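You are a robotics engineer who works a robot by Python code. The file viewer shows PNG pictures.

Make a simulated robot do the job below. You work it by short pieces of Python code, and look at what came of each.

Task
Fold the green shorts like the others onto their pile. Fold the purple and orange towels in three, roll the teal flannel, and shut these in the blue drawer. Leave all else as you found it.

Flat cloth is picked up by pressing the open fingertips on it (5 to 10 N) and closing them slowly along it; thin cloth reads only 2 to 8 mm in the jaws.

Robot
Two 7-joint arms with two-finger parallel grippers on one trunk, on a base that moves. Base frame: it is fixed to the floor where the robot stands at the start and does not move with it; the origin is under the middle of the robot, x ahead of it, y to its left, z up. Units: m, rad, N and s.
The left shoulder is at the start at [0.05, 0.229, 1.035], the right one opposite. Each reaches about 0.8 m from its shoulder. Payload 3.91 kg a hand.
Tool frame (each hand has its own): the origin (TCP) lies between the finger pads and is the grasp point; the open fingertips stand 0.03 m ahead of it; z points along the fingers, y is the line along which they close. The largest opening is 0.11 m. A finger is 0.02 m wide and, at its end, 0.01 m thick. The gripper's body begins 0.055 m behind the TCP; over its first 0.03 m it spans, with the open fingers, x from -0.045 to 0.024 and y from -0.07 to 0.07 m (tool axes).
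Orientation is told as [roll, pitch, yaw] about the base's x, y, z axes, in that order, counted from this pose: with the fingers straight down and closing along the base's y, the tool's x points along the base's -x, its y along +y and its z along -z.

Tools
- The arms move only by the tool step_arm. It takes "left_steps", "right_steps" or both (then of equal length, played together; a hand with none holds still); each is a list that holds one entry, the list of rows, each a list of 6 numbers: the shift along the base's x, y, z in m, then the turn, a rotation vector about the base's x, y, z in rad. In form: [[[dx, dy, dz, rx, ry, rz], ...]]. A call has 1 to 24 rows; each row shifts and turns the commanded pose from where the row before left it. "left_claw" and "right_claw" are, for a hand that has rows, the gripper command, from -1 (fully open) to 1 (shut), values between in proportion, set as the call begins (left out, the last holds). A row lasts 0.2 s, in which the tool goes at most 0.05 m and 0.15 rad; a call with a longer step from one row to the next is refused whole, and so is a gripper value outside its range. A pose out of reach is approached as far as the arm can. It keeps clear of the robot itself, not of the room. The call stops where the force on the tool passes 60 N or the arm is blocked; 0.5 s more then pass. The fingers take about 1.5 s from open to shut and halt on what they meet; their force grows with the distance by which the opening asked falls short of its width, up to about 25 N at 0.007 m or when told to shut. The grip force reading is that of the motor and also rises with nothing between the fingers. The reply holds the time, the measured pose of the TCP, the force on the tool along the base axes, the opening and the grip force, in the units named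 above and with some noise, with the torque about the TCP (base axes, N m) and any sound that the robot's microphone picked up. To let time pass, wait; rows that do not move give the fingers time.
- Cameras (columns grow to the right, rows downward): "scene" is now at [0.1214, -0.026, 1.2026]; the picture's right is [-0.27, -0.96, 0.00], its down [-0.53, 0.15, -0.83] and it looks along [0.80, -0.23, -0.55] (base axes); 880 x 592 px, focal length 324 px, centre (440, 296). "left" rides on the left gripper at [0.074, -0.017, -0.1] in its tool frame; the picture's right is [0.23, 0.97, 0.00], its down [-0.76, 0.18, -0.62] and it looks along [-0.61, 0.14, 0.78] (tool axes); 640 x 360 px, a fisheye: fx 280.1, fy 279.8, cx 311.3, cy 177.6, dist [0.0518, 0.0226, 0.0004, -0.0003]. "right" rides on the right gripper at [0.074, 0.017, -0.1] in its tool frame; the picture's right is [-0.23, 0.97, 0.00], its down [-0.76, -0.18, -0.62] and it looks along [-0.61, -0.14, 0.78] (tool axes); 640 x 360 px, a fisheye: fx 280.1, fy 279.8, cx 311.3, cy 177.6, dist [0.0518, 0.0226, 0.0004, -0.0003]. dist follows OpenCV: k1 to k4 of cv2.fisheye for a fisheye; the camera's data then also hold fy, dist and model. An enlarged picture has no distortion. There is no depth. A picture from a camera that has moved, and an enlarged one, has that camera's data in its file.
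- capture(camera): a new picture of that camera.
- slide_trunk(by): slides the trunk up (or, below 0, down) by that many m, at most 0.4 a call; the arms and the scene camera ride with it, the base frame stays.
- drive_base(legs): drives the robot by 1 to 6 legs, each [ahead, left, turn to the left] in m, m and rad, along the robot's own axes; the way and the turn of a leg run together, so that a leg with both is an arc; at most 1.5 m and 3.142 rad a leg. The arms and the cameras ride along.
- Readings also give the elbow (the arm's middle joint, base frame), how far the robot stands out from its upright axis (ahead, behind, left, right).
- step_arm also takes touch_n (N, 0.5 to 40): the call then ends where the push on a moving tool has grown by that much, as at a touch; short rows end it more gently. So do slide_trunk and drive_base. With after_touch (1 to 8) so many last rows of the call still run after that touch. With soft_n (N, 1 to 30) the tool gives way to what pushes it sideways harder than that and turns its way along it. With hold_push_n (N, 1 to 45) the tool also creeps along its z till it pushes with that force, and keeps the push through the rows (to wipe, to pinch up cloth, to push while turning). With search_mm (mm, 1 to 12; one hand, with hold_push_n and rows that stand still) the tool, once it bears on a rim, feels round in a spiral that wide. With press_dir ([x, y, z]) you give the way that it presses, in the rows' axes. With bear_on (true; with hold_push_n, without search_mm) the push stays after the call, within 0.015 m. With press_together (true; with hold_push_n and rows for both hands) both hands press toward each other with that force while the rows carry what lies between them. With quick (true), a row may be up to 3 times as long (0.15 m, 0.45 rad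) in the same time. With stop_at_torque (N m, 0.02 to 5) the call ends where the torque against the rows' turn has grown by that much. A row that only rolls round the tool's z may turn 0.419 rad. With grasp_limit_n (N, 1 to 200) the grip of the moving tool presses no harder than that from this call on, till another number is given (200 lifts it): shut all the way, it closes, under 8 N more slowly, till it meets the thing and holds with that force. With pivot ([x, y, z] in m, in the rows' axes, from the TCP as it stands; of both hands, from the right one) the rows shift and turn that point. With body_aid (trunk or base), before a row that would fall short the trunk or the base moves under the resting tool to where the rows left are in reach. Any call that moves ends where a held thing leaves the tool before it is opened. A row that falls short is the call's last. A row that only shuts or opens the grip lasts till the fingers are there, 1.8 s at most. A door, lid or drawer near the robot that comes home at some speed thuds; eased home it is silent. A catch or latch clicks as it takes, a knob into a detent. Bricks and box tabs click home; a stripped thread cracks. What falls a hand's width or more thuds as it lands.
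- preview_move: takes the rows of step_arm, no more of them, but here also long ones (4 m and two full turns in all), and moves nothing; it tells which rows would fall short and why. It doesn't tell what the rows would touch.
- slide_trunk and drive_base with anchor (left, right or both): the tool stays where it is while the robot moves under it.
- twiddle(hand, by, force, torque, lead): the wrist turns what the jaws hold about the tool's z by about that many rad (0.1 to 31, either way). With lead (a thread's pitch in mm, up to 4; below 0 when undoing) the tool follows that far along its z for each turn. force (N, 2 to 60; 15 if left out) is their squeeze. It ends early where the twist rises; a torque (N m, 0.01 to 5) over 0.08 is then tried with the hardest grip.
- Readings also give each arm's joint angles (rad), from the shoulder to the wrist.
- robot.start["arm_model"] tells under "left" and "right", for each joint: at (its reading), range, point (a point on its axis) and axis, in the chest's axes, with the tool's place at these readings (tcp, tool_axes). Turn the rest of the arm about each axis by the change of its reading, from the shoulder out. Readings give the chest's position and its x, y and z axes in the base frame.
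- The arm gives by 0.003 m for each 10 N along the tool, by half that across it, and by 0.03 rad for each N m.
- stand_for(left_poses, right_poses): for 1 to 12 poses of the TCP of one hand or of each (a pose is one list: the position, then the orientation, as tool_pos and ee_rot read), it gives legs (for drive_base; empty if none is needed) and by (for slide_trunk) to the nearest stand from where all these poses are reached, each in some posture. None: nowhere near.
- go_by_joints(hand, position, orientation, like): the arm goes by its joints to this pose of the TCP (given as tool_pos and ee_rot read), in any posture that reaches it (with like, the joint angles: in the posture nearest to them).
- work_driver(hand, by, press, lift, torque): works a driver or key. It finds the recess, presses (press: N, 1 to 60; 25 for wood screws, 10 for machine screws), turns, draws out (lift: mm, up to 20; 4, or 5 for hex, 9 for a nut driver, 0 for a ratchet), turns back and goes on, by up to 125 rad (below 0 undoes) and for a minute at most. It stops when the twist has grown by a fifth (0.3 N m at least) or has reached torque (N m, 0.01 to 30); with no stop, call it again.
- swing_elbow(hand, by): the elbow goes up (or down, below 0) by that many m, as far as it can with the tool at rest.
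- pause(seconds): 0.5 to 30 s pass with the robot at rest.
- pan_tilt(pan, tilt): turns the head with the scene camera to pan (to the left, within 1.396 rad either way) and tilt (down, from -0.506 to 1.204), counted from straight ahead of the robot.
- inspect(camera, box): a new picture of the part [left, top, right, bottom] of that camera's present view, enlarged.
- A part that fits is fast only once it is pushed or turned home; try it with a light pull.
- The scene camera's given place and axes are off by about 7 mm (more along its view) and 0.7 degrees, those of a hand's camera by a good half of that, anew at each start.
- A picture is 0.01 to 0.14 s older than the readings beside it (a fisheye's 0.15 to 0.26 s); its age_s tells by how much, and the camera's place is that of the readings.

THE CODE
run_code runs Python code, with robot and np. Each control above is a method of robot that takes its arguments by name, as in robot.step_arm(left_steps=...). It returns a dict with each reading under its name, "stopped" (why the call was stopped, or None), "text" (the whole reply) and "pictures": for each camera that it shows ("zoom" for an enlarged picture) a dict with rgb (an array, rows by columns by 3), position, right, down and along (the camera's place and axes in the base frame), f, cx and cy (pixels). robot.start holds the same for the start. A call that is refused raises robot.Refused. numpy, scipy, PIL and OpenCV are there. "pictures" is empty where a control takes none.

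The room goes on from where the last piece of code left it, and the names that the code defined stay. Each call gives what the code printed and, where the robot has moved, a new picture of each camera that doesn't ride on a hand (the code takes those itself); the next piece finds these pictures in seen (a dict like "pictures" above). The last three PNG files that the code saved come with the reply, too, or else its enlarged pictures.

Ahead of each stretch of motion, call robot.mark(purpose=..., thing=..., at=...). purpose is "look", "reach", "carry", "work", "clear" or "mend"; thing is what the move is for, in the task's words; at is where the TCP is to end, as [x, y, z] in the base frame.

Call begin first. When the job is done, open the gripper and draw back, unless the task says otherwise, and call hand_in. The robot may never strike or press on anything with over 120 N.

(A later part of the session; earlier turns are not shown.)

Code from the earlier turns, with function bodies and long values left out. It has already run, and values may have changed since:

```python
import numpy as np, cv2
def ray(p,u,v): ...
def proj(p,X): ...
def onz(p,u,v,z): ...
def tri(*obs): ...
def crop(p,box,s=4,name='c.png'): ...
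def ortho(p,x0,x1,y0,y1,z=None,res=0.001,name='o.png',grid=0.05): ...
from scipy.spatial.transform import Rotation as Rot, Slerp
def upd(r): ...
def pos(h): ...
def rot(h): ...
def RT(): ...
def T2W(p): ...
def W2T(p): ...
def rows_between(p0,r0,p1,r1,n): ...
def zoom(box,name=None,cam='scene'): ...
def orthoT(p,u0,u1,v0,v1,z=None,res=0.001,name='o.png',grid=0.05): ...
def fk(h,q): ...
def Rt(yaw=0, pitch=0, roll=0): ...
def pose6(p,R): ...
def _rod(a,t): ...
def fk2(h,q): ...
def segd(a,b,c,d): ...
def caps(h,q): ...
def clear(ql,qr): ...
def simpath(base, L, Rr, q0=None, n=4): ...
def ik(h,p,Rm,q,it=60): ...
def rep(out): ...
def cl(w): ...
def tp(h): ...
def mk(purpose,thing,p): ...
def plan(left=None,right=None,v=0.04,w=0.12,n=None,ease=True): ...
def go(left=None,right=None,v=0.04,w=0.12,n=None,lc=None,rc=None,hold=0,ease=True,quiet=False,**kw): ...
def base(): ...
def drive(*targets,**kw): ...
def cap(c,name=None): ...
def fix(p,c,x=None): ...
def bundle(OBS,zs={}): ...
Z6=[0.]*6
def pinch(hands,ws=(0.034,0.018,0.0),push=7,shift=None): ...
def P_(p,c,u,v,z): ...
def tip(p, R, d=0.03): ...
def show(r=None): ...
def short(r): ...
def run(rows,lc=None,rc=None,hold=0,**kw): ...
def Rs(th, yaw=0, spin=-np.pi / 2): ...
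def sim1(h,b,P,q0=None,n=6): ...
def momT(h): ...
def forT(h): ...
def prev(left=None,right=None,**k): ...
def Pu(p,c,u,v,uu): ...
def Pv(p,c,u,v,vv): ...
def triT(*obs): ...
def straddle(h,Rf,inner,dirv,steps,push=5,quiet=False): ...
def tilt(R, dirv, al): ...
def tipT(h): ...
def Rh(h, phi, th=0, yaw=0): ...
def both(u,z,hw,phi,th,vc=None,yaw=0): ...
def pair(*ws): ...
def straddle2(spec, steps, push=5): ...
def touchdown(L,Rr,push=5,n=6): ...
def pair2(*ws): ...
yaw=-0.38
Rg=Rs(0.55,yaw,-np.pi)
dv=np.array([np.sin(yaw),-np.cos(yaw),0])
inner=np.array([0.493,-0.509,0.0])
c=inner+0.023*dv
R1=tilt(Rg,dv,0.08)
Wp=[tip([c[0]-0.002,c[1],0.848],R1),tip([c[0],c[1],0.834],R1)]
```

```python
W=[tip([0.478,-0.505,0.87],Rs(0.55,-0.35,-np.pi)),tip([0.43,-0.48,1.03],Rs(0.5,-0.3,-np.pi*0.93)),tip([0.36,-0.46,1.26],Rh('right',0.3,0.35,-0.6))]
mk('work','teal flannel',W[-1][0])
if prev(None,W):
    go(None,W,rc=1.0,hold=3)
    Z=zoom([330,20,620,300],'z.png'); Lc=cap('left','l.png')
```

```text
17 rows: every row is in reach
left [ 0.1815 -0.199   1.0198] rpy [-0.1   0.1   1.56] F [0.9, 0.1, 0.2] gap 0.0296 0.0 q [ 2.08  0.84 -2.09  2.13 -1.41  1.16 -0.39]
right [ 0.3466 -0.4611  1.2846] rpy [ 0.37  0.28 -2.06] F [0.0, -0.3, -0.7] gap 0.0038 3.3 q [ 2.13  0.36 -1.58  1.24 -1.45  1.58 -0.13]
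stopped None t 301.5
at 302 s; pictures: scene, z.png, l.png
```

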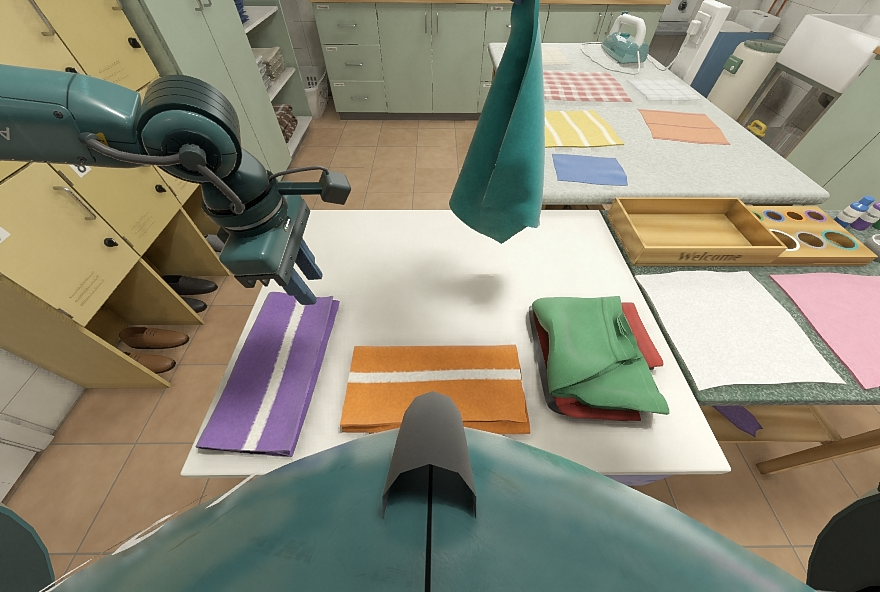

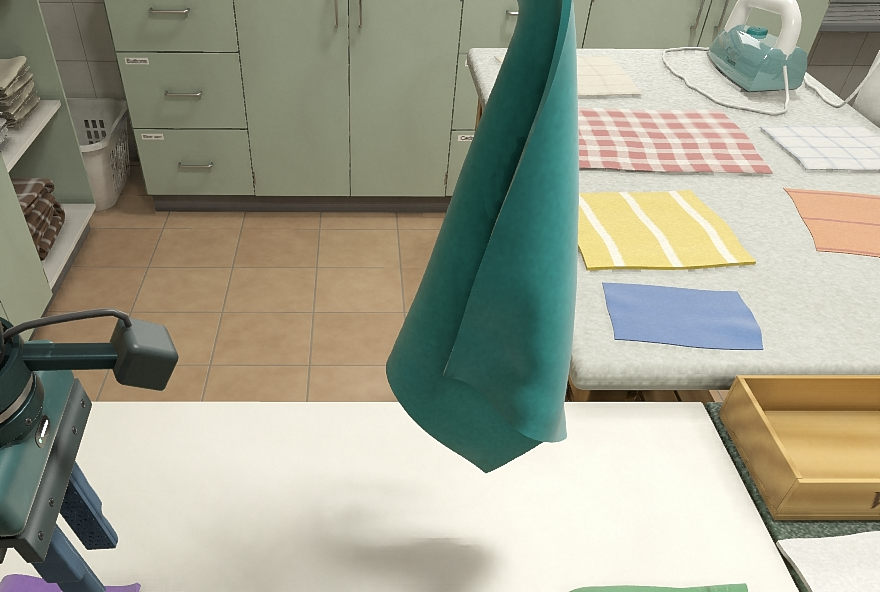

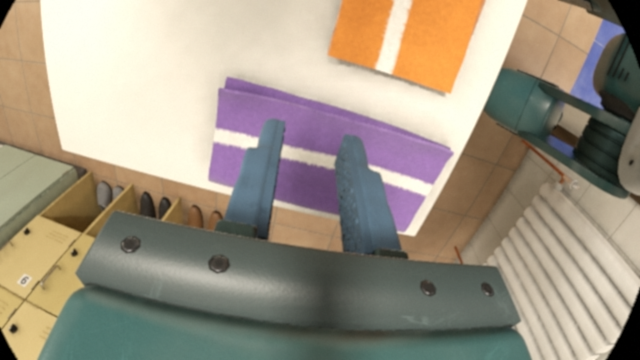

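```python
Rc=cap('right','r.png'); Z=zoom([420,130,570,260],'z.png'); Zr=zoom([190,30,450,290],'zr.png',cam='right'); show()
```

```text
left [ 0.1815 -0.199   1.0198] rpy [-0.1   0.1   1.56] F [0.9, 0.1, 0.2] gap 0.0296 0.0 q [ 2.08  0.84 -2.09  2.13 -1.41  1.16 -0.39]
right [ 0.3466 -0.4611  1.2846] rpy [ 0.37  0.28 -2.06] F [0.0, -0.3, -0.7] gap 0.0038 3.3 q [ 2.13  0.36 -1.58  1.24 -1.45  1.58 -0.13]
stopped None t 301.5
at 306 s; pictures: r.png, z.png, zr.png
```

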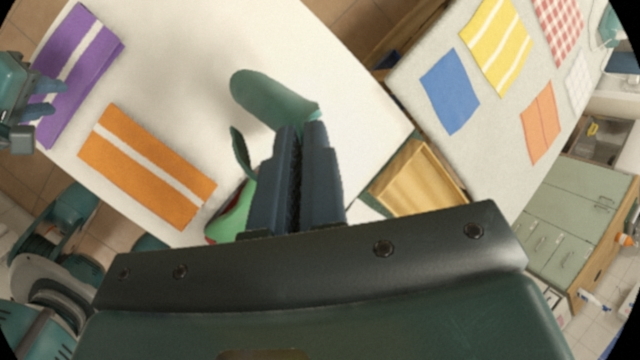

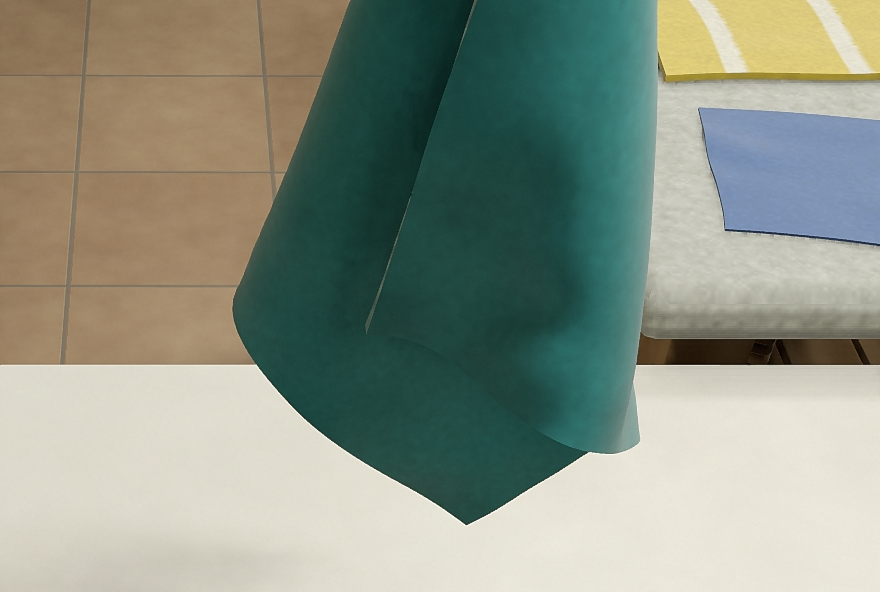

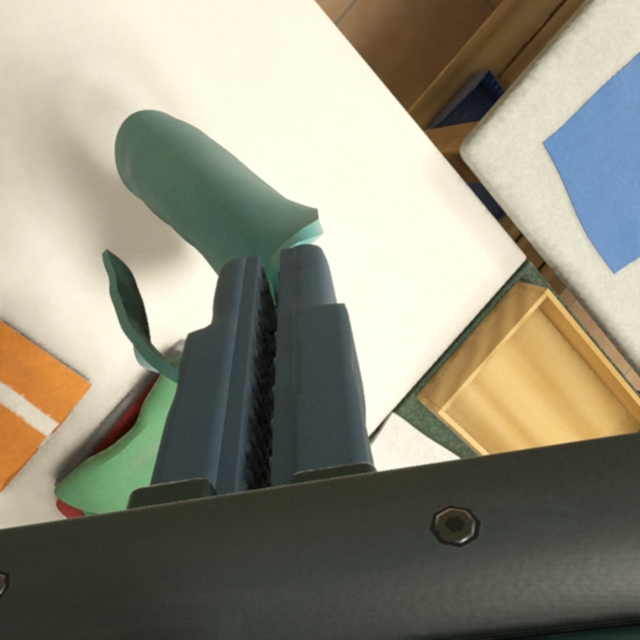

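```python
K,e=triT((Zr,'right',106,251),(Z,'scene',366,332)); print('corner',K,e,'edge len',np.linalg.norm(K-tipT('right')), tipT('right'))
print('left bulge',triT((Zr,'right',125,125),(Z,'scene',233,305)))
for px,z in (((140,360),0.99),((150,330),1.0),((120,320),1.0),((175,380),0.97),((120,170),0.96),((200,250),0.92)):
    print(px,P_(Zr,'right',*px,z))
print('lower edge',Pu(Z,'scene',450,372,K[0]) if False else '')
```

```text
corner [ 0.319  -0.4359  1.0307] [0.0001 0.0001] edge len 0.23185747217249944 [ 0.3599 -0.4594  1.2577]
left bulge (array([ 0.3842, -0.397 ,  0.9961]), array([0.0026, 0.0026]))
(140, 360) [ 0.2703 -0.5011  0.99  ]
(150, 330) [ 0.2929 -0.4912  1.    ]
(120, 320) [ 0.286  -0.4718  1.    ]
(175, 380) [ 0.2697 -0.535   0.97  ]
(120, 170) [ 0.3619 -0.4133  0.96  ]
(200, 250) [ 0.3565 -0.4953  0.92  ]
lower edge 
at 306 s; pictures: none, as the robot has not moved
```

```python
RL=Rh('left',1.4)
W=[tip([0.25,-0.27,1.02],Rh('left',0.75,0.05)),tip([0.307,-0.385,1.046],RL)]
mk('reach','teal flannel',tip([0.308,-0.46,1.034],RL)[0])
if prev(W+[tip([0.308,-0.46,1.034],RL)]):
    go(W,lc=cl(0.05))
    Lc=cap('left','l.png'); Z=zoom([420,130,570,260],'z.png'); Zr=zoom([190,30,450,290],'zr.png',cam='right')
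```

```text
15 rows: every row is in reach
left [ 0.3062 -0.3557  1.0516] rpy [0.01 1.4  1.58] F [0.9, 0.6, 0.2] gap 0.0496 0.1 q [ 1.26  0.65 -1.42  1.44 -0.41  0.78 -1.5 ]
right [ 0.3466 -0.4612  1.2843] rpy [ 0.37  0.28 -2.07] F [-0.1, -0.3, -0.7] gap 0.0035 2.8 q [ 2.15  0.36 -1.61  1.24 -1.43  1.57 -0.13]
stopped None t 309.4
at 310 s; pictures: scene, l.png, z.png, zr.png
```

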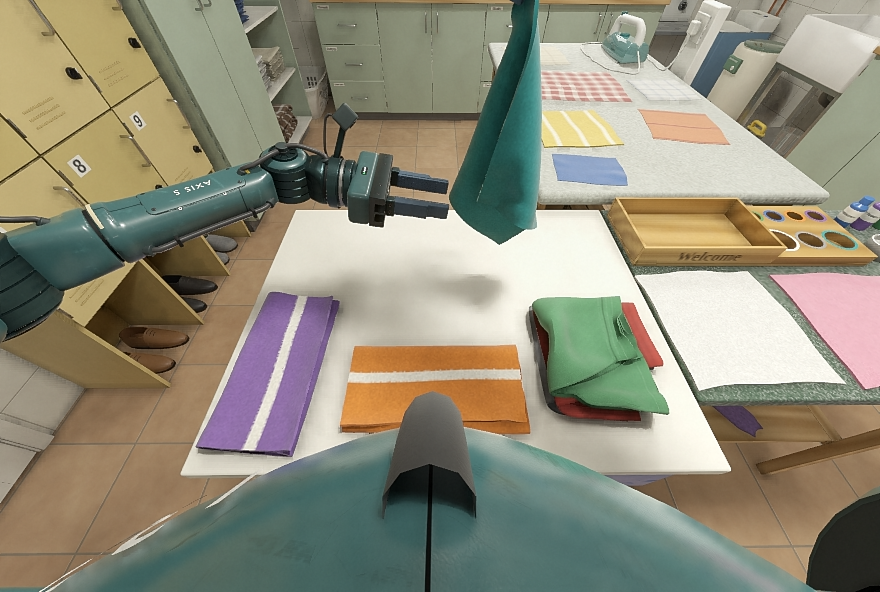

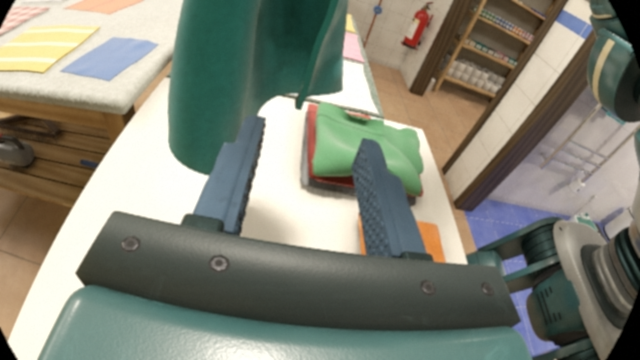

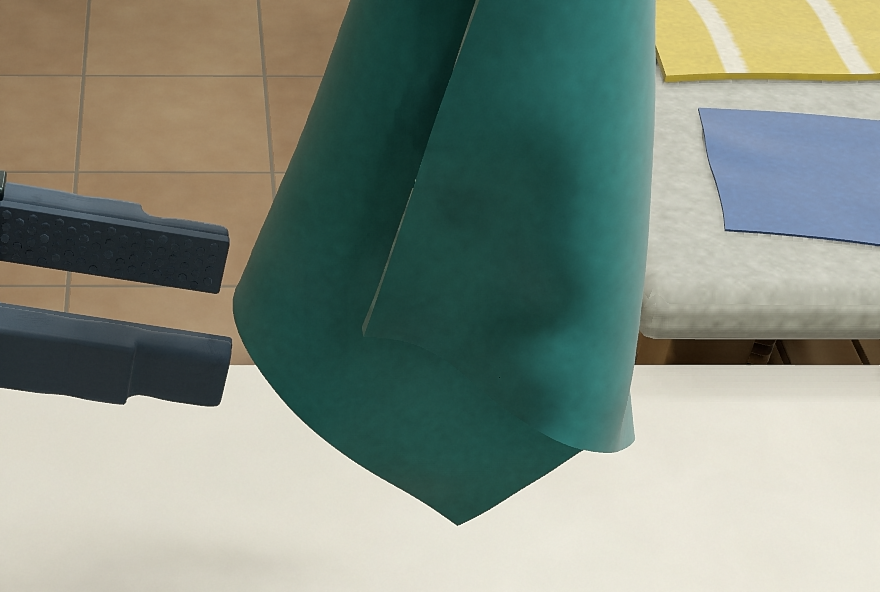

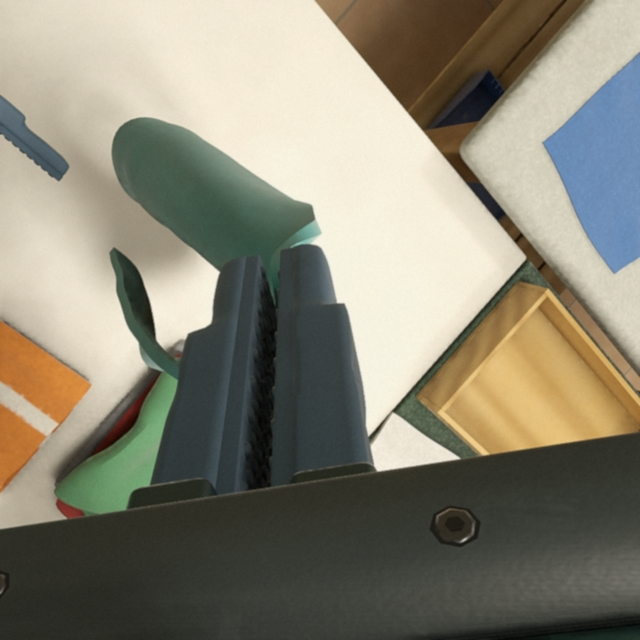

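```python
K1,e=triT((Lc,'left',299,108),(Z,'scene',364,335)); K2,e2=triT((Zr,'right',113,249),(Z,'scene',364,335)); print(K1,e,K2,e2,np.linalg.norm(K2-tipT('right')))
K=K1
W=[tip([K[0]-0.010,K[1]-0.0,K[2]+0.011],RL),tip([K[0]-0.012,K[1]-0.028,K[2]+0.006],RL)]
if e.max()<0.004 and np.linalg.norm(K1-K2)<0.012 and prev(W):
    go(W,v=0.025,quiet=True)
    Lc=cap('left','l.png')
    run({'left':[Z6]*4},lc=1.0); show()
    Lc=cap('left','l2.png'); Z=zoom([420,130,570,260],'z.png')
```

```text
[ 0.3151 -0.4349  1.0331] [0.0006 0.0006] [ 0.3222 -0.4372  1.0274] [0.0014 0.0014] 0.23413220474761187
4 rows: every row is in reach
left [ 0.303  -0.4337  1.0435] rpy [0.01 1.4  1.58] F [1.0, 0.5, 0.3] gap 0.0032 24.6 q [ 1.28  0.47 -1.48  1.4  -0.43  0.65 -1.48]
right [ 0.3466 -0.4613  1.2842] rpy [ 0.37  0.28 -2.07] F [-0.2, -0.3, -0.6] gap 0.0035 3.2 q [ 2.15  0.36 -1.61  1.24 -1.43  1.57 -0.13]
stopped None t 313.8
at 314 s; pictures: scene, l.png, l2.png, z.png
```

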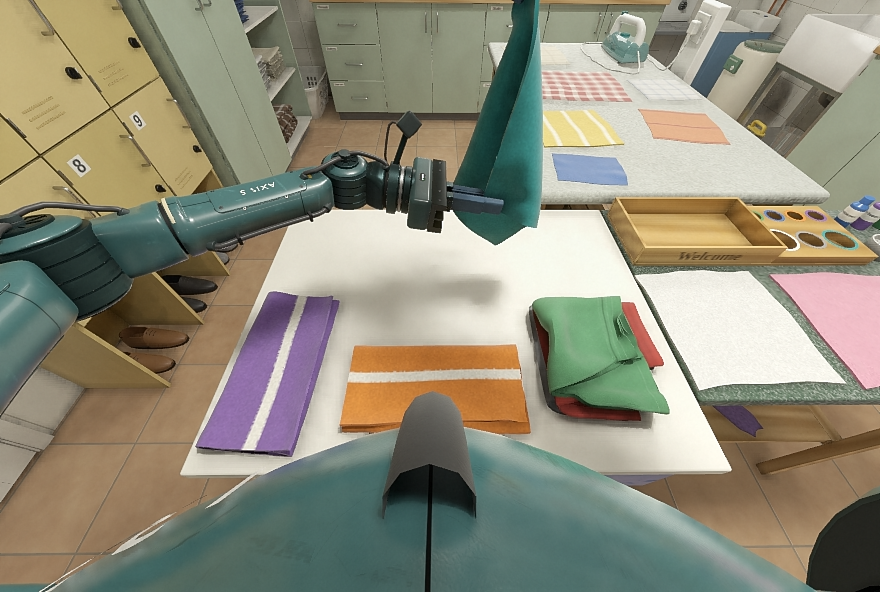

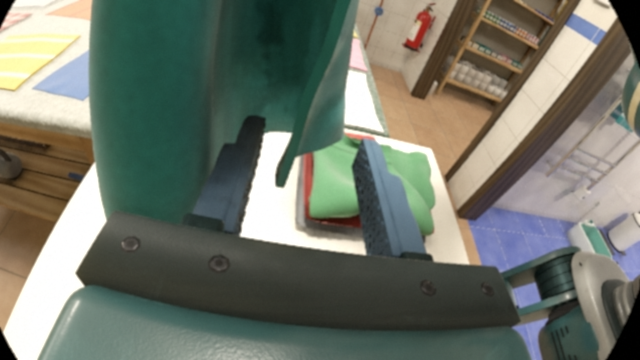

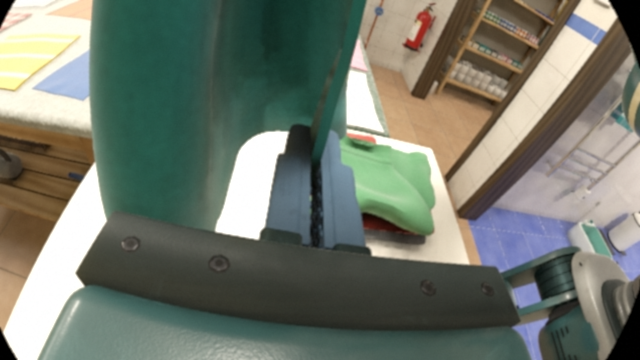

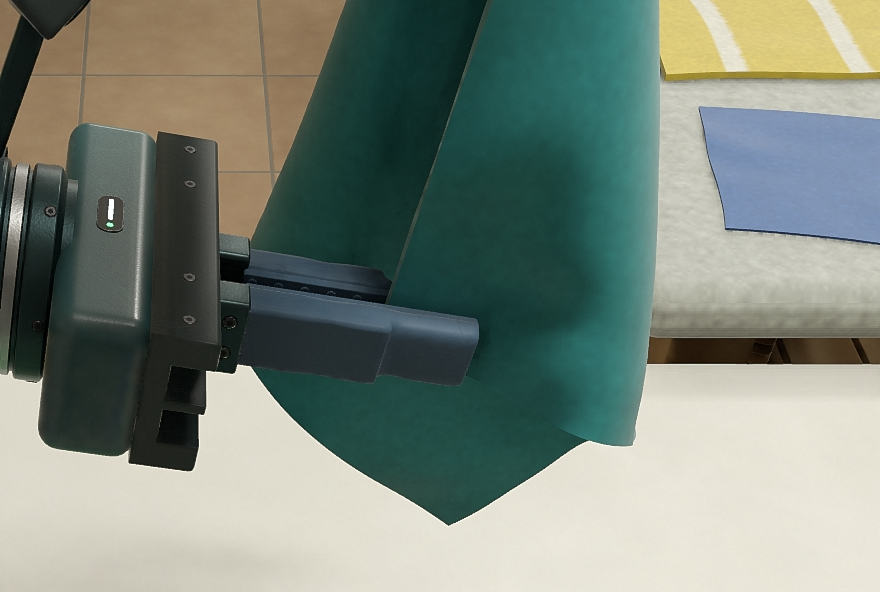

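```python
def Ro(phi,th=0,yaw=0,spin=-1.5*np.pi):
    return RT()*Rot.from_euler('z',yaw)*Rot.from_euler('y',-th)*Rot.from_euler('x',phi)*Rot.from_euler('z',spin)
VC=-0.365
tl,tr=tipT('left'),tipT('right'); print(tl,tr,np.linalg.norm(tl-tr))
d0=(tl-tr); L0=np.linalg.norm(d0); d0/=L0; d1=np.array([0,1.,0]); m0=(tl+tr)/2; m1=np.array([0.44,VC,1.13])
om=np.arccos(d0@d1); WL=[];WR=[]
for a in (0.25,0.5,0.75,1.0):
    d=(np.sin((1-a)*om)*d0+np.sin(a*om)*d1)/np.sin(om); m=m0+(m1-m0)*a; Lh=(L0-0.018*np.sin(np.pi*a)-0.004*a)/2
    WL.append(tip(m+d*Lh,Rh('left',1.4+(0.18-1.4)*a,0.4*a)))
    WR.append(tip(m-d*Lh,Ro(0.3+(0.22-0.3)*a,0.35+0.05*a,-0.6*(1-a),-np.pi/2-np.pi*a)))
b=base()
def lay(u,z,th,hw=0.111,pl=0.18,pr=0.22): return tip([u,VC+hw,z],Rh('left',pl,th)),tip([u,VC-hw,z],Ro(pr,th))
LY=[lay(0.475,1.06,0.5),lay(0.35,0.945,0.6),lay(0.215,0.83,0.7)]
rep(simpath(b,WL+[x[0] for x in LY],WR+[x[1] for x in LY]))
prev(WL,WR)
```

```text
[ 0.3029 -0.4632  1.0383] [ 0.3599 -0.4595  1.2573] 0.2262934941789323
   [0.    0.    0.131] [ 1.56  0.55 -1.68  1.39 -0.58  0.74 -1.3 ] [ 2.11  0.4  -1.63  1.2  -1.41  1.51  0.43]
   [0.    0.    0.119] [ 1.8   0.55 -1.84  1.33 -0.75  0.86 -1.16] [ 2.05  0.42 -1.66  1.16 -1.4   1.43  1.02]
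   [0.    0.    0.125] [ 1.98  0.47 -1.98  1.23 -0.91  0.98 -1.05] [ 1.99  0.42 -1.7   1.13 -1.38  1.34  1.61]
   [0.   0.   0.12] [ 2.1   0.32 -2.1   1.08 -1.05  1.1  -0.98] [ 1.92  0.39 -1.73  1.08 -1.35  1.25  2.22]
   [0.   0.   0.12] [ 1.97  0.31 -2.16  1.07 -1.16  0.87 -0.95] [ 1.79  0.38 -1.79  1.08 -1.47  1.03  2.23]
   [0.   0.   0.12] [ 2.06  0.44 -2.44  1.83 -2.05  0.56  0.08] [ 1.74  0.65 -2.    1.82 -2.1   0.82  2.96]
   [0.013 0.016 0.12 ] [ 1.4   0.72 -2.09  2.18 -2.83  1.1   0.3 ] [ 0.82  0.83 -1.44  2.17 -2.83  1.15  2.97]
24 rows: every row is in reach
at 316 s; pictures: scene
```

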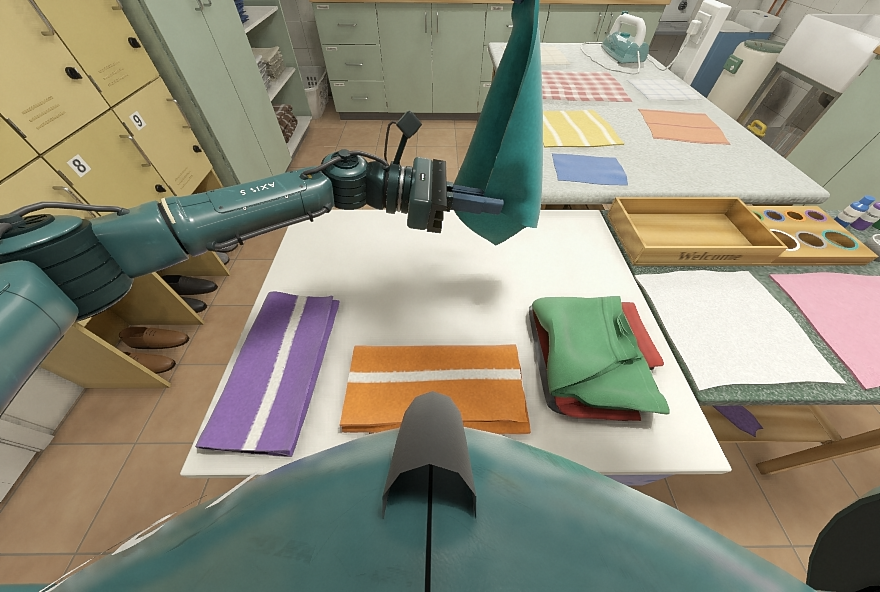

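```python
mk('work','teal flannel',WL[-1][0])
go(WL,WR,lc=1.0,rc=1.0,grasp_limit_n=200)
Z=zoom([330,20,620,300],'z.png')
```

```text
left [ 0.4283 -0.2482  1.1572] rpy [-0.41  0.17  1.5 ] F [1.3, 0.4, -0.3] gap 0.0032 25.2 q [ 2.08  0.34 -2.07  1.08 -1.09  1.11 -0.98]
right [ 0.4298 -0.4829  1.1568] rpy [-0.41 -0.21  1.66] F [0.1, -0.2, -0.7] gap 0.0023 25.0 q [ 1.9   0.38 -1.7   1.07 -1.38  1.26  2.22]
stopped None t 321.4
at 322 s; pictures: scene, z.png
```

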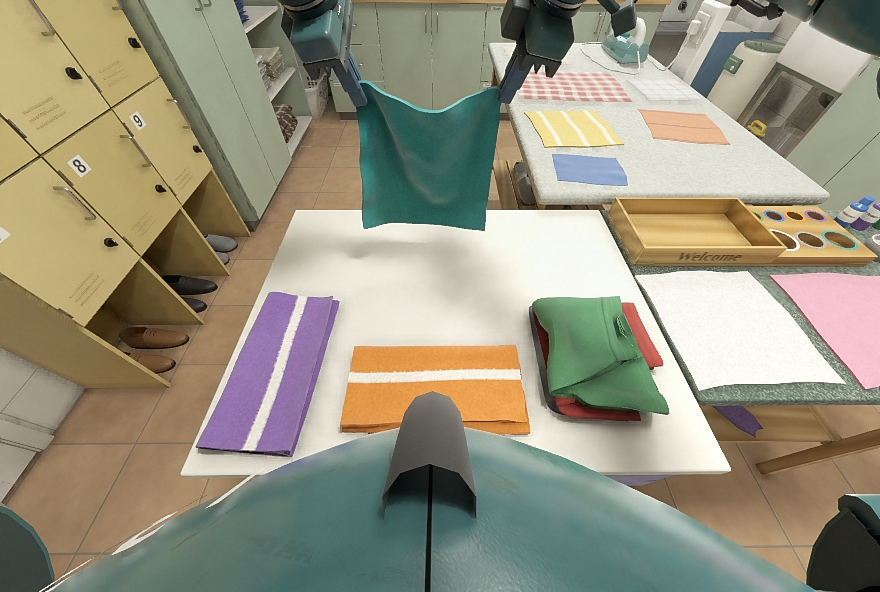

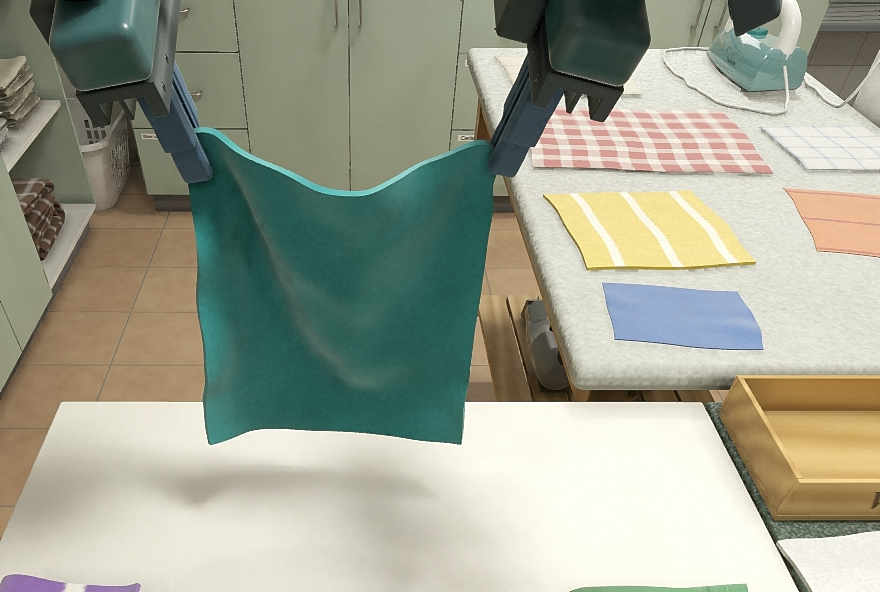

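```python
def Rw(h,phi,w=0,th=0,yaw=0):
    # closing across (spin 0, camera toward the robot), leaning outward by phi, then wound by w about the fingers' axis (+v sense)
    s=1 if h=='right' else -1
    return RT()*Rot.from_euler('z',s*yaw)*Rot.from_euler('y',-th)*Rot.from_euler('x',s*phi)*Rot.from_euler('z',-s*w)
def wp(u,z,hw,phi,w=0,th=0,yaw=0):
    return tip([u,VC+hw,z],Rw('left',phi,w,th,yaw)),tip([u,VC-hw,z],Rw('right',phi,w,th,yaw))
def wpair(*ws):
    x=[wp(*w) for w in ws]; return [a[0] for a in x],[a[1] for a in x]
for h in ('left','right'):
    R=RT().inv()*Rw(h,np.pi/2,np.pi/2); print(h,'cam dir',R.apply([-1,0,0]).round(2),'fingers',R.apply([0,0,-1]).round(2))
b=base(); qs={'left':np.array([2.08,0.84,-2.09,2.13,-1.41,1.16,-1.9]),'right':np.array([1.95,0.89,-1.95,2.13,-1.46,1.25,-1.9])}
for cz in (1.188,1.10,1.04):
  for uf,th in ((0.435,0.0),(0.435,0.2),(0.40,0.0),(0.40,0.15)):
    print('cz',cz,'u',uf,'th',th)
    L_,R_=wpair((0.3,0.9,0.13,0.1,0,th),(uf,0.818,0.115,0.08,0,th),(uf,0.818,0.09,0.2,0,th))
    out=simpath((b[0],b[1],0,cz),L_,R_,q0=qs); rep(out[1:])
```

```text
left cam dir [-0. -0.  1.] fingers [-0. -1. -0.]
right cam dir [-0.  0.  1.] fingers [ 0.  1. -0.]
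cz 1.188 u 0.435 th 0.0
   [0.011 0.014 0.071] [ 1.35 -0.09 -1.92  0.13 -1.19  1.27 -2.95] [ 1.33 -0.12 -1.77  0.09 -1.35  1.28 -2.95]
   [0.012 0.013 0.047] [ 1.33 -0.08 -1.69  0.14 -1.3   1.25 -2.97] [ 1.32 -0.1  -1.69  0.13 -1.31  1.25 -2.96]
cz 1.188 u 0.435 th 0.2
   [0.    0.    0.067] [ 1.45  0.17 -2.    0.73 -1.35  0.97 -2.59] [ 1.41  0.16 -1.9   0.72 -1.44  1.01 -2.58]
   [0.    0.    0.044] [ 1.42  0.17 -1.93  0.71 -1.28  0.93 -2.67] [ 1.38  0.16 -1.83  0.7  -1.38  0.97 -2.66]
cz 1.188 u 0.4 th 0.0
   [0.    0.    0.067] [ 1.44  0.13 -2.    0.65 -1.2   1.16 -2.68] [ 1.41  0.12 -1.91  0.63 -1.3   1.2  -2.67]
   [0.    0.    0.044] [ 1.42  0.14 -1.94  0.64 -1.15  1.13 -2.73] [ 1.39  0.12 -1.84  0.62 -1.24  1.16 -2.71]
cz 1.188 u 0.4 th 0.15
   [0.    0.    0.067] [ 1.5   0.25 -2.04  0.95 -1.36  0.97 -2.47] [ 1.45  0.25 -1.94  0.94 -1.46  1.02 -2.45]
   [0.    0.    0.044] [ 1.46  0.26 -1.98  0.94 -1.31  0.92 -2.54] [ 1.42  0.26 -1.88  0.93 -1.4   0.97 -2.52]
cz 1.1 u 0.435 th 0.0
   [0.    0.    0.067] [ 1.52 -0.02 -1.96  0.3  -1.13  1.39 -2.86] [ 1.5  -0.06 -1.86  0.23 -1.23  1.42 -2.87]
   [0.    0.    0.044] [ 1.51 -0.01 -1.9   0.29 -1.08  1.36 -2.88] [ 1.48 -0.06 -1.79  0.21 -1.18  1.39 -2.9 ]
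cz 1.1 u 0.435 th 0.2
   [0.    0.    0.067] [ 1.63  0.24 -2.    0.9  -1.31  1.08 -2.53] [ 1.58  0.23 -1.89  0.88 -1.41  1.13 -2.51]
   [0.    0.    0.044] [ 1.6   0.25 -1.93  0.89 -1.26  1.04 -2.58] [ 1.55  0.24 -1.83  0.87 -1.36  1.08 -2.56]
cz 1.1 u 0.4 th 0.0
   [0.    0.    0.067] [ 1.63  0.21 -2.    0.82 -1.17  1.27 -2.6 ] [ 1.58  0.2  -1.89  0.81 -1.27  1.31 -2.58]
   [0.    0.    0.044] [ 1.6   0.22 -1.94  0.82 -1.12  1.22 -2.63] [ 1.56  0.21 -1.84  0.81 -1.22  1.26 -2.6 ]
cz 1.1 u 0.4 th 0.15
   [0.    0.    0.067] [ 1.68  0.31 -2.02  1.09 -1.31  1.09 -2.43] [ 1.62  0.31 -1.91  1.07 -1.41  1.14 -2.41]
   [0.    0.    0.044] [ 1.64  0.33 -1.96  1.08 -1.26  1.04 -2.48] [ 1.59  0.32 -1.86  1.07 -1.36  1.09 -2.45]
cz 1.04 u 0.435 th 0.0
   [0.    0.    0.067] [ 1.64  0.03 -1.96  0.39 -1.11  1.46 -2.81] [ 1.62 -0.   -1.86  0.35 -1.21  1.49 -2.81]
   [0.    0.    0.044] [ 1.62  0.03 -1.9   0.39 -1.06  1.43 -2.82] [ 1.6   0.   -1.8   0.35 -1.16  1.45 -2.82]
cz 1.04 u 0.435 th 0.2
   [0.    0.    0.067] [ 1.74  0.26 -1.98  0.93 -1.27  1.17 -2.53] [ 1.69  0.25 -1.87  0.92 -1.37  1.22 -2.51]
   [0.    0.    0.044] [ 1.7   0.27 -1.92  0.93 -1.22  1.13 -2.57] [ 1.66  0.26 -1.81  0.91 -1.32  1.17 -2.54]
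cz 1.04 u 0.4 th 0.0
   [0.    0.    0.067] [ 1.73  0.23 -1.98  0.86 -1.13  1.36 -2.59] [ 1.69  0.22 -1.87  0.84 -1.23  1.4  -2.56]
   [0.    0.    0.044] [ 1.7   0.24 -1.93  0.86 -1.08  1.31 -2.6 ] [ 1.66  0.23 -1.82  0.84 -1.18  1.35 -2.58]
cz 1.04 u 0.4 th 0.15
   [0.    0.    0.067] [ 1.78  0.33 -2.    1.11 -1.26  1.18 -2.44] [ 1.72  0.33 -1.88  1.1  -1.36  1.24 -2.41]
   [0.    0.    0.044] [ 1.75  0.34 -1.94  1.11 -1.22  1.13 -2.47] [ 1.69  0.34 -1.83  1.1  -1.31  1.18 -2.44]
at 322 s; pictures: none, as the robot has not moved
```

```python
def lay(u,z,th,hw=0.116,pl=0.15,pr=0.2,yr=0.0): return tip([u,VC+hw,z],Rh('left',pl,th)),tip([u,VC-hw,z],Ro(pr,th,yr))
LY=[lay(0.478,1.055,0.5,0.114),lay(0.44,1.015,0.5),lay(0.33,0.92,0.45,yr=0.15),lay(0.245,0.858,0.4,yr=0.25),lay(0.207,0.84,0.38,yr=0.3)]
WL,WR=[x[0] for x in LY],[x[1] for x in LY]
rep(simpath(base(),WL,WR))
ok=prev(WL,WR,v=0.025)
if ok:
    mk('work','teal flannel',WL[-1][0])
    go(WL,WR,v=0.025)
    S=cap('scene'); orthoT(fix(S,'scene'),0.1,0.58,-0.65,-0.1,z=0.82,res=0.0008,name='o.png');
```

```text
[0.    0.    0.119] [ 1.95  0.3  -2.15  1.06 -1.21  0.89 -0.93] [ 1.77  0.37 -1.77  1.06 -1.51  1.04  2.23]
   [0.    0.    0.123] [ 1.99  0.37 -2.24  1.32 -1.32  0.76 -0.73] [ 1.76  0.49 -1.83  1.32 -1.61  0.96  2.41]
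   [0.    0.    0.131] [ 2.02  0.44 -2.43  1.79 -1.78  0.59 -0.14] [ 1.68  0.68 -1.95  1.76 -1.85  0.83  2.6 ]
   [0.    0.    0.134] [ 1.9   0.5  -2.44  2.02 -2.19  0.68  0.25] [ 1.58  0.76 -2.03  1.98 -2.08  0.79  2.73]
   [0.    0.    0.136] [ 1.84  0.52 -2.44  2.11 -2.33  0.75  0.37] [ 1.54  0.79 -2.06  2.07 -2.17  0.79  2.77]
20 rows: every row is in reach
left [ 0.1956 -0.2444  0.8681] rpy [-0.38  0.13  1.52] F [1.3, 0.3, 0.1] gap 0.0029 24.9 q [ 1.66  0.66 -2.21  2.12 -2.28  0.91  0.16]
right [ 0.1977 -0.4894  0.868 ] rpy [-0.39 -0.18  1.95] F [0.1, -0.2, -0.4] gap 0.0023 25.1 q [ 1.51  0.8  -2.02  2.07 -2.16  0.82  2.74]
stopped None t 327.0
at 327 s; pictures: scene, o.png
```

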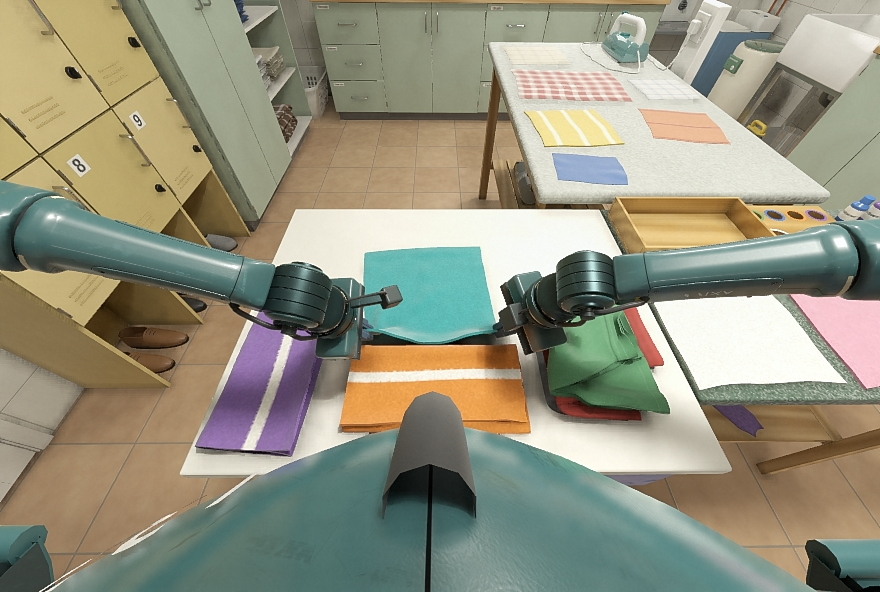

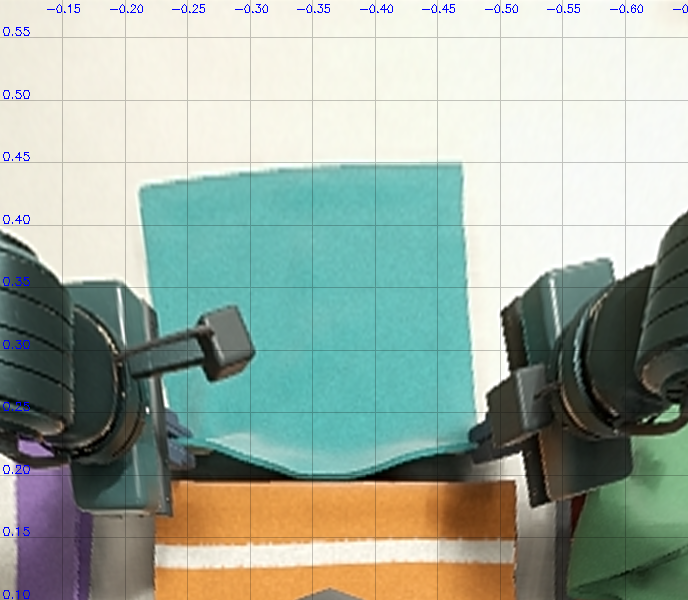

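```python
def Rg_(h,phi,w=0,th=0,yaw=0):
    s=1 if h=='right' else -1
    return RT()*Rot.from_euler('z',yaw)*Rot.from_euler('y',-th)*Rot.from_euler('x',s*phi)*Rot.from_euler('z',-s*w)
# w=pi/2 is camera inboard, 1.5 pi camera outboard
WL=[tip([0.205,VC+0.124,0.875],Rg_('left',0.15,np.pi/2,0.38)),tip([0.24,VC+0.15,0.925],Rg_('left',0.12,1.25,0.33)),tip([0.30,VC+0.165,0.935],Rg_('left',0.1,0.85,0.28)),tip([0.36,VC+0.165,0.915],Rg_('left',0.1,0.4,0.23)),tip([0.408,-0.226,0.87],Rg_('left',0.08,0,0.2,-0.05))]
WR=[tip([0.205,VC-0.124,0.875],Rg_('right',0.2,1.5*np.pi,0.38,0.3)),tip([0.24,VC-0.135,0.935],Rg_('right',0.12,4.0,0.33,0.25)),tip([0.30,VC-0.135,0.945],Rg_('right',0.1,2.6,0.28,0.2)),tip([0.36,VC-0.125,0.92],Rg_('right',0.1,1.1,0.23,0.2)),tip([0.426,-0.458,0.87],Rg_('right',0.08,0,0.2,0.2))]
rep(simpath(base(),WL,WR,n=8))
ok=prev(WL,WR,w=0.14)
if ok:
    mk('clear','teal flannel',WL[0][0])
    run({'left':[Z6]*2,'right':[Z6]*2},lc=cl(0.02),rc=cl(0.02))
    rows=plan(WL,WR,0.04,0.14); N=len(rows['left'])
    r=run({h:x[:6] for h,x in rows.items()})
    mk('reach','teal flannel',WL[-1][0])
    if not short(r): run({h:x[6:] for h,x in rows.items()},lc=cl(0.055),rc=cl(0.055))
    show(); Lc=cap('left','l.png'); Rc=cap('right','r.png')
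    S=cap('scene'); orthoT(fix(S,'scene'),0.1,0.58,-0.65,-0.1,z=0.82,res=0.0008,name='o.png');
```

```text
[0.    0.    0.151] [ 1.76  0.72 -2.19  2.19 -2.2   0.93  0.11] [ 1.6   0.86 -2.01  2.14 -2.07  0.86  2.7 ]
   [0.   0.   0.15] [ 1.96  0.74 -2.23  2.09 -1.84  0.9  -0.49] [ 1.83  0.78 -2.03  2.06 -1.78  0.97  1.93]
   [0.    0.    0.168] [ 1.95  0.67 -2.21  1.81 -1.58  0.9  -1.19] [ 1.85  0.65 -2.04  1.78 -1.57  0.99  0.37]
   [0.    0.    0.157] [ 1.81  0.55 -2.14  1.47 -1.41  0.93 -1.9 ] [ 1.72  0.5  -1.97  1.42 -1.46  1.02 -1.35]
   [0.    0.    0.076] [ 1.63  0.35 -2.07  1.08 -1.34  0.97 -2.51] [ 1.52  0.2  -1.89  0.86 -1.4   1.08 -2.7 ]
36 rows: every row is in reach
left [ 0.4023 -0.2237  0.899 ] rpy [-0.09 -0.2  -0.05] F [1.0, 0.3, -0.2] gap 0.0551 0.0 q [ 1.59  0.36 -2.01  1.07 -1.39  1.   -2.51]
right [ 0.4192 -0.4614  0.899 ] rpy [ 0.08 -0.2   0.19] F [0.1, -0.4, -0.4] gap 0.0554 0.0 q [ 1.5   0.2  -1.86  0.86 -1.44  1.08 -2.69]
stopped None t 336.4
at 336 s; pictures: scene, l.png, r.png, o.png
```

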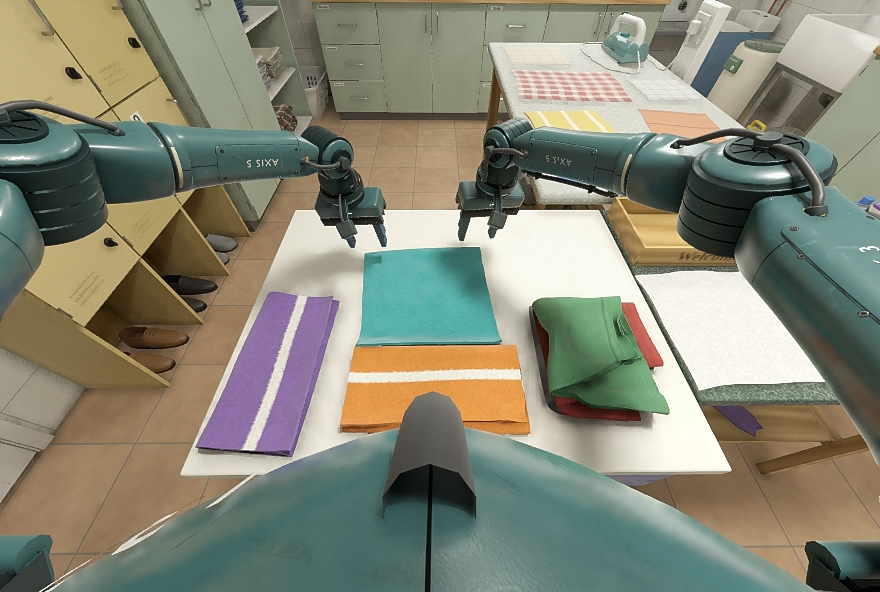

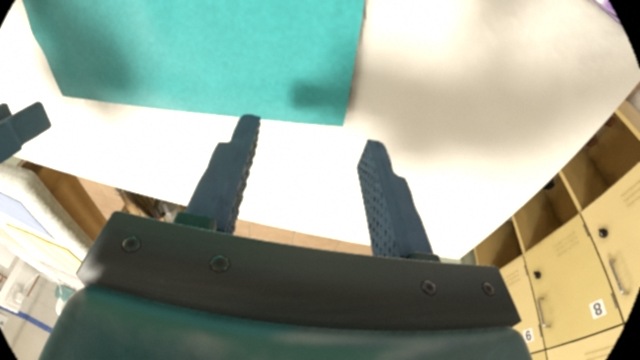

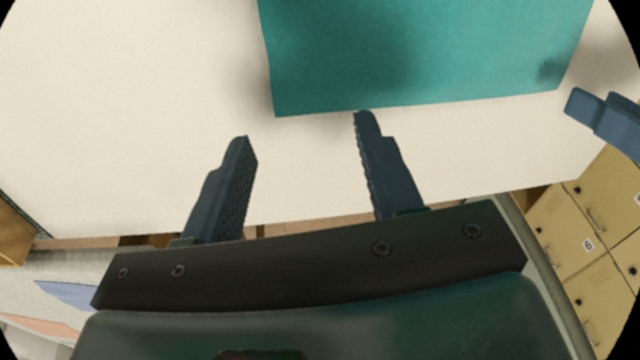

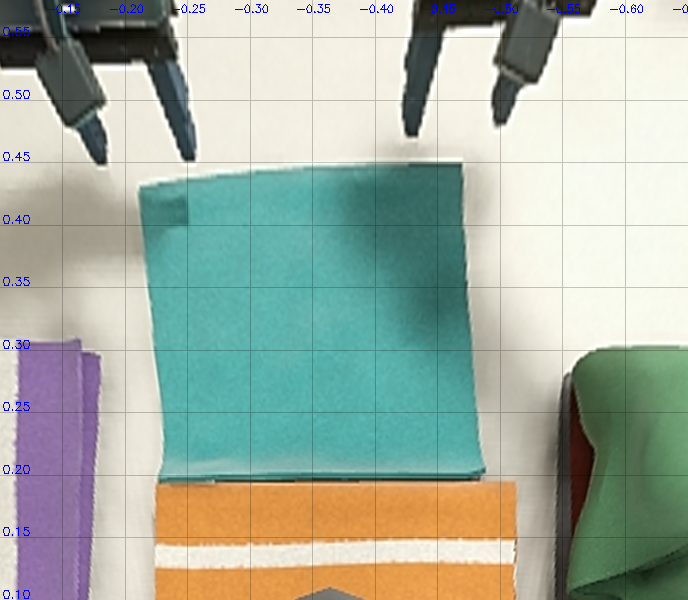

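```python
zc=0.821
CL=P_(Lc,'left',343,125,zc+0.002); print('CL',CL,'edge',P_(Lc,'left',250,117,zc+0.002),'side',P_(Lc,'left',358,40,zc+0.002),'CR by left',P_(Lc,'left',63,95,zc+0.002))
CR=P_(Rc,'right',276,117,zc); print('CR',CR,'edge',P_(Rc,'right',370,109,zc),'side',P_(Rc,'right',266,40,zc),'CL by right',P_(Rc,'right',558,89,zc))
Zn=zoom([340,320,520,360],'z.png')
VC=-0.345
def wp(u,z,hw,phi,w=0,th=0,psi=0,g=0):
    d=np.array([-np.sin(g),np.cos(g),0])*hw; c=np.array([u,VC,z])
    return tip(c+d,Rg_('left',phi,w,th,g-psi)),tip(c-d,Rg_('right',phi,w,th,g+psi))
H=np.pi/2
ws=[(0.425,0.82,0.0875,0.2,0,0.2,0.13,0.07),(0.41,0.90,0.0875,0.5,0.1,0.15,0.1,0.05),(0.38,1.0,0.0875,1.1,0.35,0.05,0.03,0.02),(0.36,1.07,0.0875,H,0.8),(0.35,1.07,0.0875,H,2),(0.35,1.05,0.0875,H,3.2),(0.35,1.02,0.0875,H,4.4),(0.35,0.99,0.0875,H,5.4),(0.35,0.97,0.0875,H,6.0),(0.35,0.96,0.0875,H,6.5),(0.35,0.90,0.0875,1.1,6.8),(0.35,0.84,0.0875,0.75,6.8)]
L_,R_=wpair(*ws); rep(simpath(base(),L_,R_,n=8));
```

```text
CL [ 0.4273 -0.2088  0.823 ] edge [ 0.4372 -0.2759  0.823 ] side [ 0.3646 -0.2149  0.823 ] CR by left [ 0.4463 -0.4652  0.823 ]
CR [ 0.4449 -0.4703  0.821 ] edge [ 0.444  -0.4007  0.821 ] side [ 0.3867 -0.4712  0.821 ] CL by right [ 0.4235 -0.2111  0.821 ]
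   [0.    0.    0.045] [ 1.44  0.28 -1.93  0.87 -1.31  0.91 -2.68] [ 1.36  0.1  -1.77  0.6  -1.36  1.02 -2.9 ]
   [0.    0.    0.111] [ 1.48  0.46 -1.74  0.99 -1.08  1.02 -2.77] [ 1.41  0.3  -1.6   0.81 -1.17  1.13 -2.85]
   [0.    0.    0.143] [ 1.35  0.64 -1.45  1.01 -0.61  1.18 -2.76] [ 1.3   0.52 -1.32  0.97 -0.75  1.19 -2.7 ]
   [0.    0.    0.145] [ 1.22  0.69 -1.31  1.05 -0.21  1.24 -2.45] [ 1.14  0.61 -1.16  1.11 -0.37  1.14 -2.37]
   [0.    0.    0.145] [ 1.33  0.74 -1.55  1.12 -0.02  1.19 -1.36] [ 1.25  0.67 -1.4   1.17 -0.15  1.08 -1.29]
   [0.    0.    0.145] [ 1.43  0.71 -1.8   1.09  0.18  1.22 -0.3 ] [ 1.36  0.66 -1.66  1.14  0.08  1.09 -0.25]
   [0.    0.    0.145] [ 1.48  0.65 -2.04  1.03  0.38  1.27  0.75] [ 1.42  0.61 -1.91  1.08  0.31  1.14  0.78]
   [0.    0.    0.145] [ 1.48  0.57 -2.21  0.95  0.54  1.34  1.64] [ 1.45  0.54 -2.1   1.01  0.48  1.21  1.66]
   [0.    0.    0.145] [ 1.46  0.52 -2.31  0.88  0.63  1.39  2.19] [ 1.44  0.49 -2.2   0.95  0.58  1.26  2.2 ]
   [0.    0.    0.145] [ 1.45  0.49 -2.36  0.85  0.69  1.42  2.67] [ 1.44  0.45 -2.28  0.92  0.66  1.29  2.66]
   [0.017 0.016 0.14 ] [ 1.62  0.47 -2.54  1.06  0.5   1.04  2.97] [ 1.64  0.39 -2.54  1.1   0.57  0.95  2.97]
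   [0.056 0.057 0.134] [ 1.61  0.44 -2.54  1.15  0.33  0.72  2.97] [ 1.63  0.36 -2.54  1.21  0.42  0.61  2.97]
at 336 s; pictures: z.png
```

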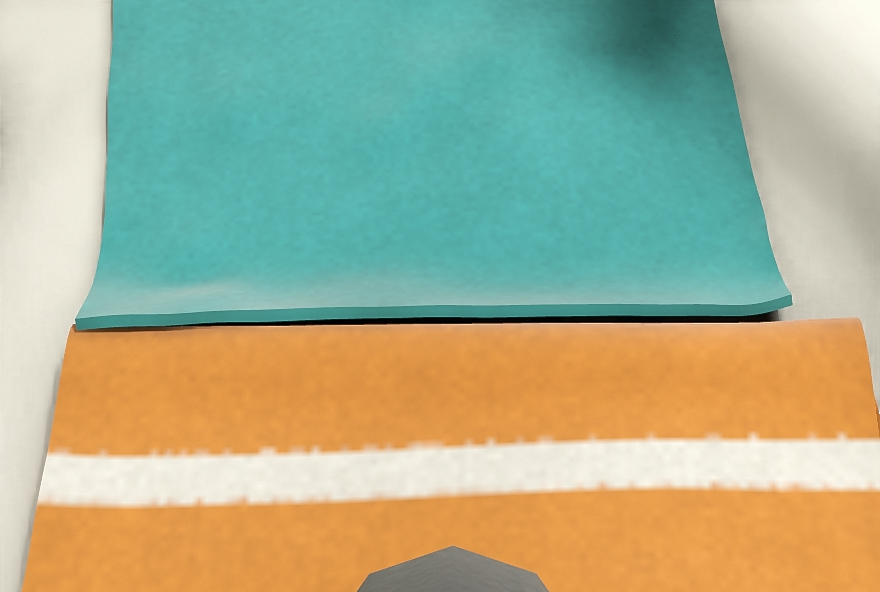

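```python
yl,yr=-0.05,0.17
SP={'left':(Rg_('left',0,0,0.2,yl),np.array([-np.sin(yl),np.cos(yl),0])),'right':(Rg_('right',0,0,0.2,yr),np.array([np.sin(yr),-np.cos(yr),0]))}
IN={'left':np.array([0.420,-0.249,0]),'right':np.array([0.4315,-0.431,0])}
def sp(h,z):
    R,dv=SP[h]; c=IN[h]+0.0275*dv; return tip([c[0],c[1],z],tilt(R,dv,0.07))
ok=prev([sp('left',0.832),sp('left',0.815)],[sp('right',0.83),sp('right',0.813)])
if ok:
    go([sp('left',0.833)],[sp('right',0.8305)],v=0.02,quiet=True)
    touchdown([sp('left',0.8185)],[sp('right',0.816)],push=5,n=4)
    straddle2(SP,[(0.042,0.08,0.042),(0.029,0.11,0.029)],push=5)
    Lc=cap('left','l.png'); Rc=cap('right','r.png'); Z=zoom([330,215,520,300],'z.png')
```

```text
4 rows: every row is in reach
left [ 0.4221 -0.2215  0.824 ] [1.6977 0.1331 4.4   ] [0.0772 0.1722 0.    ]
right [ 0.4363 -0.4588  0.8197] [-1.3015 -0.0785  6.5   ] [-0.195   0.0236 -0.06  ]
[('left', 0.0429, 2.5, np.float64(0.824), 5.6), ('right', 0.0406, 1.2, np.float64(0.8195), 4.3)] None
[('left', 0.0296, 2.0, np.float64(0.8242), 5.7), ('right', 0.029, 2.2, np.float64(0.8197), 6.5)] None
at 342 s; pictures: scene, l.png, r.png, z.png
```

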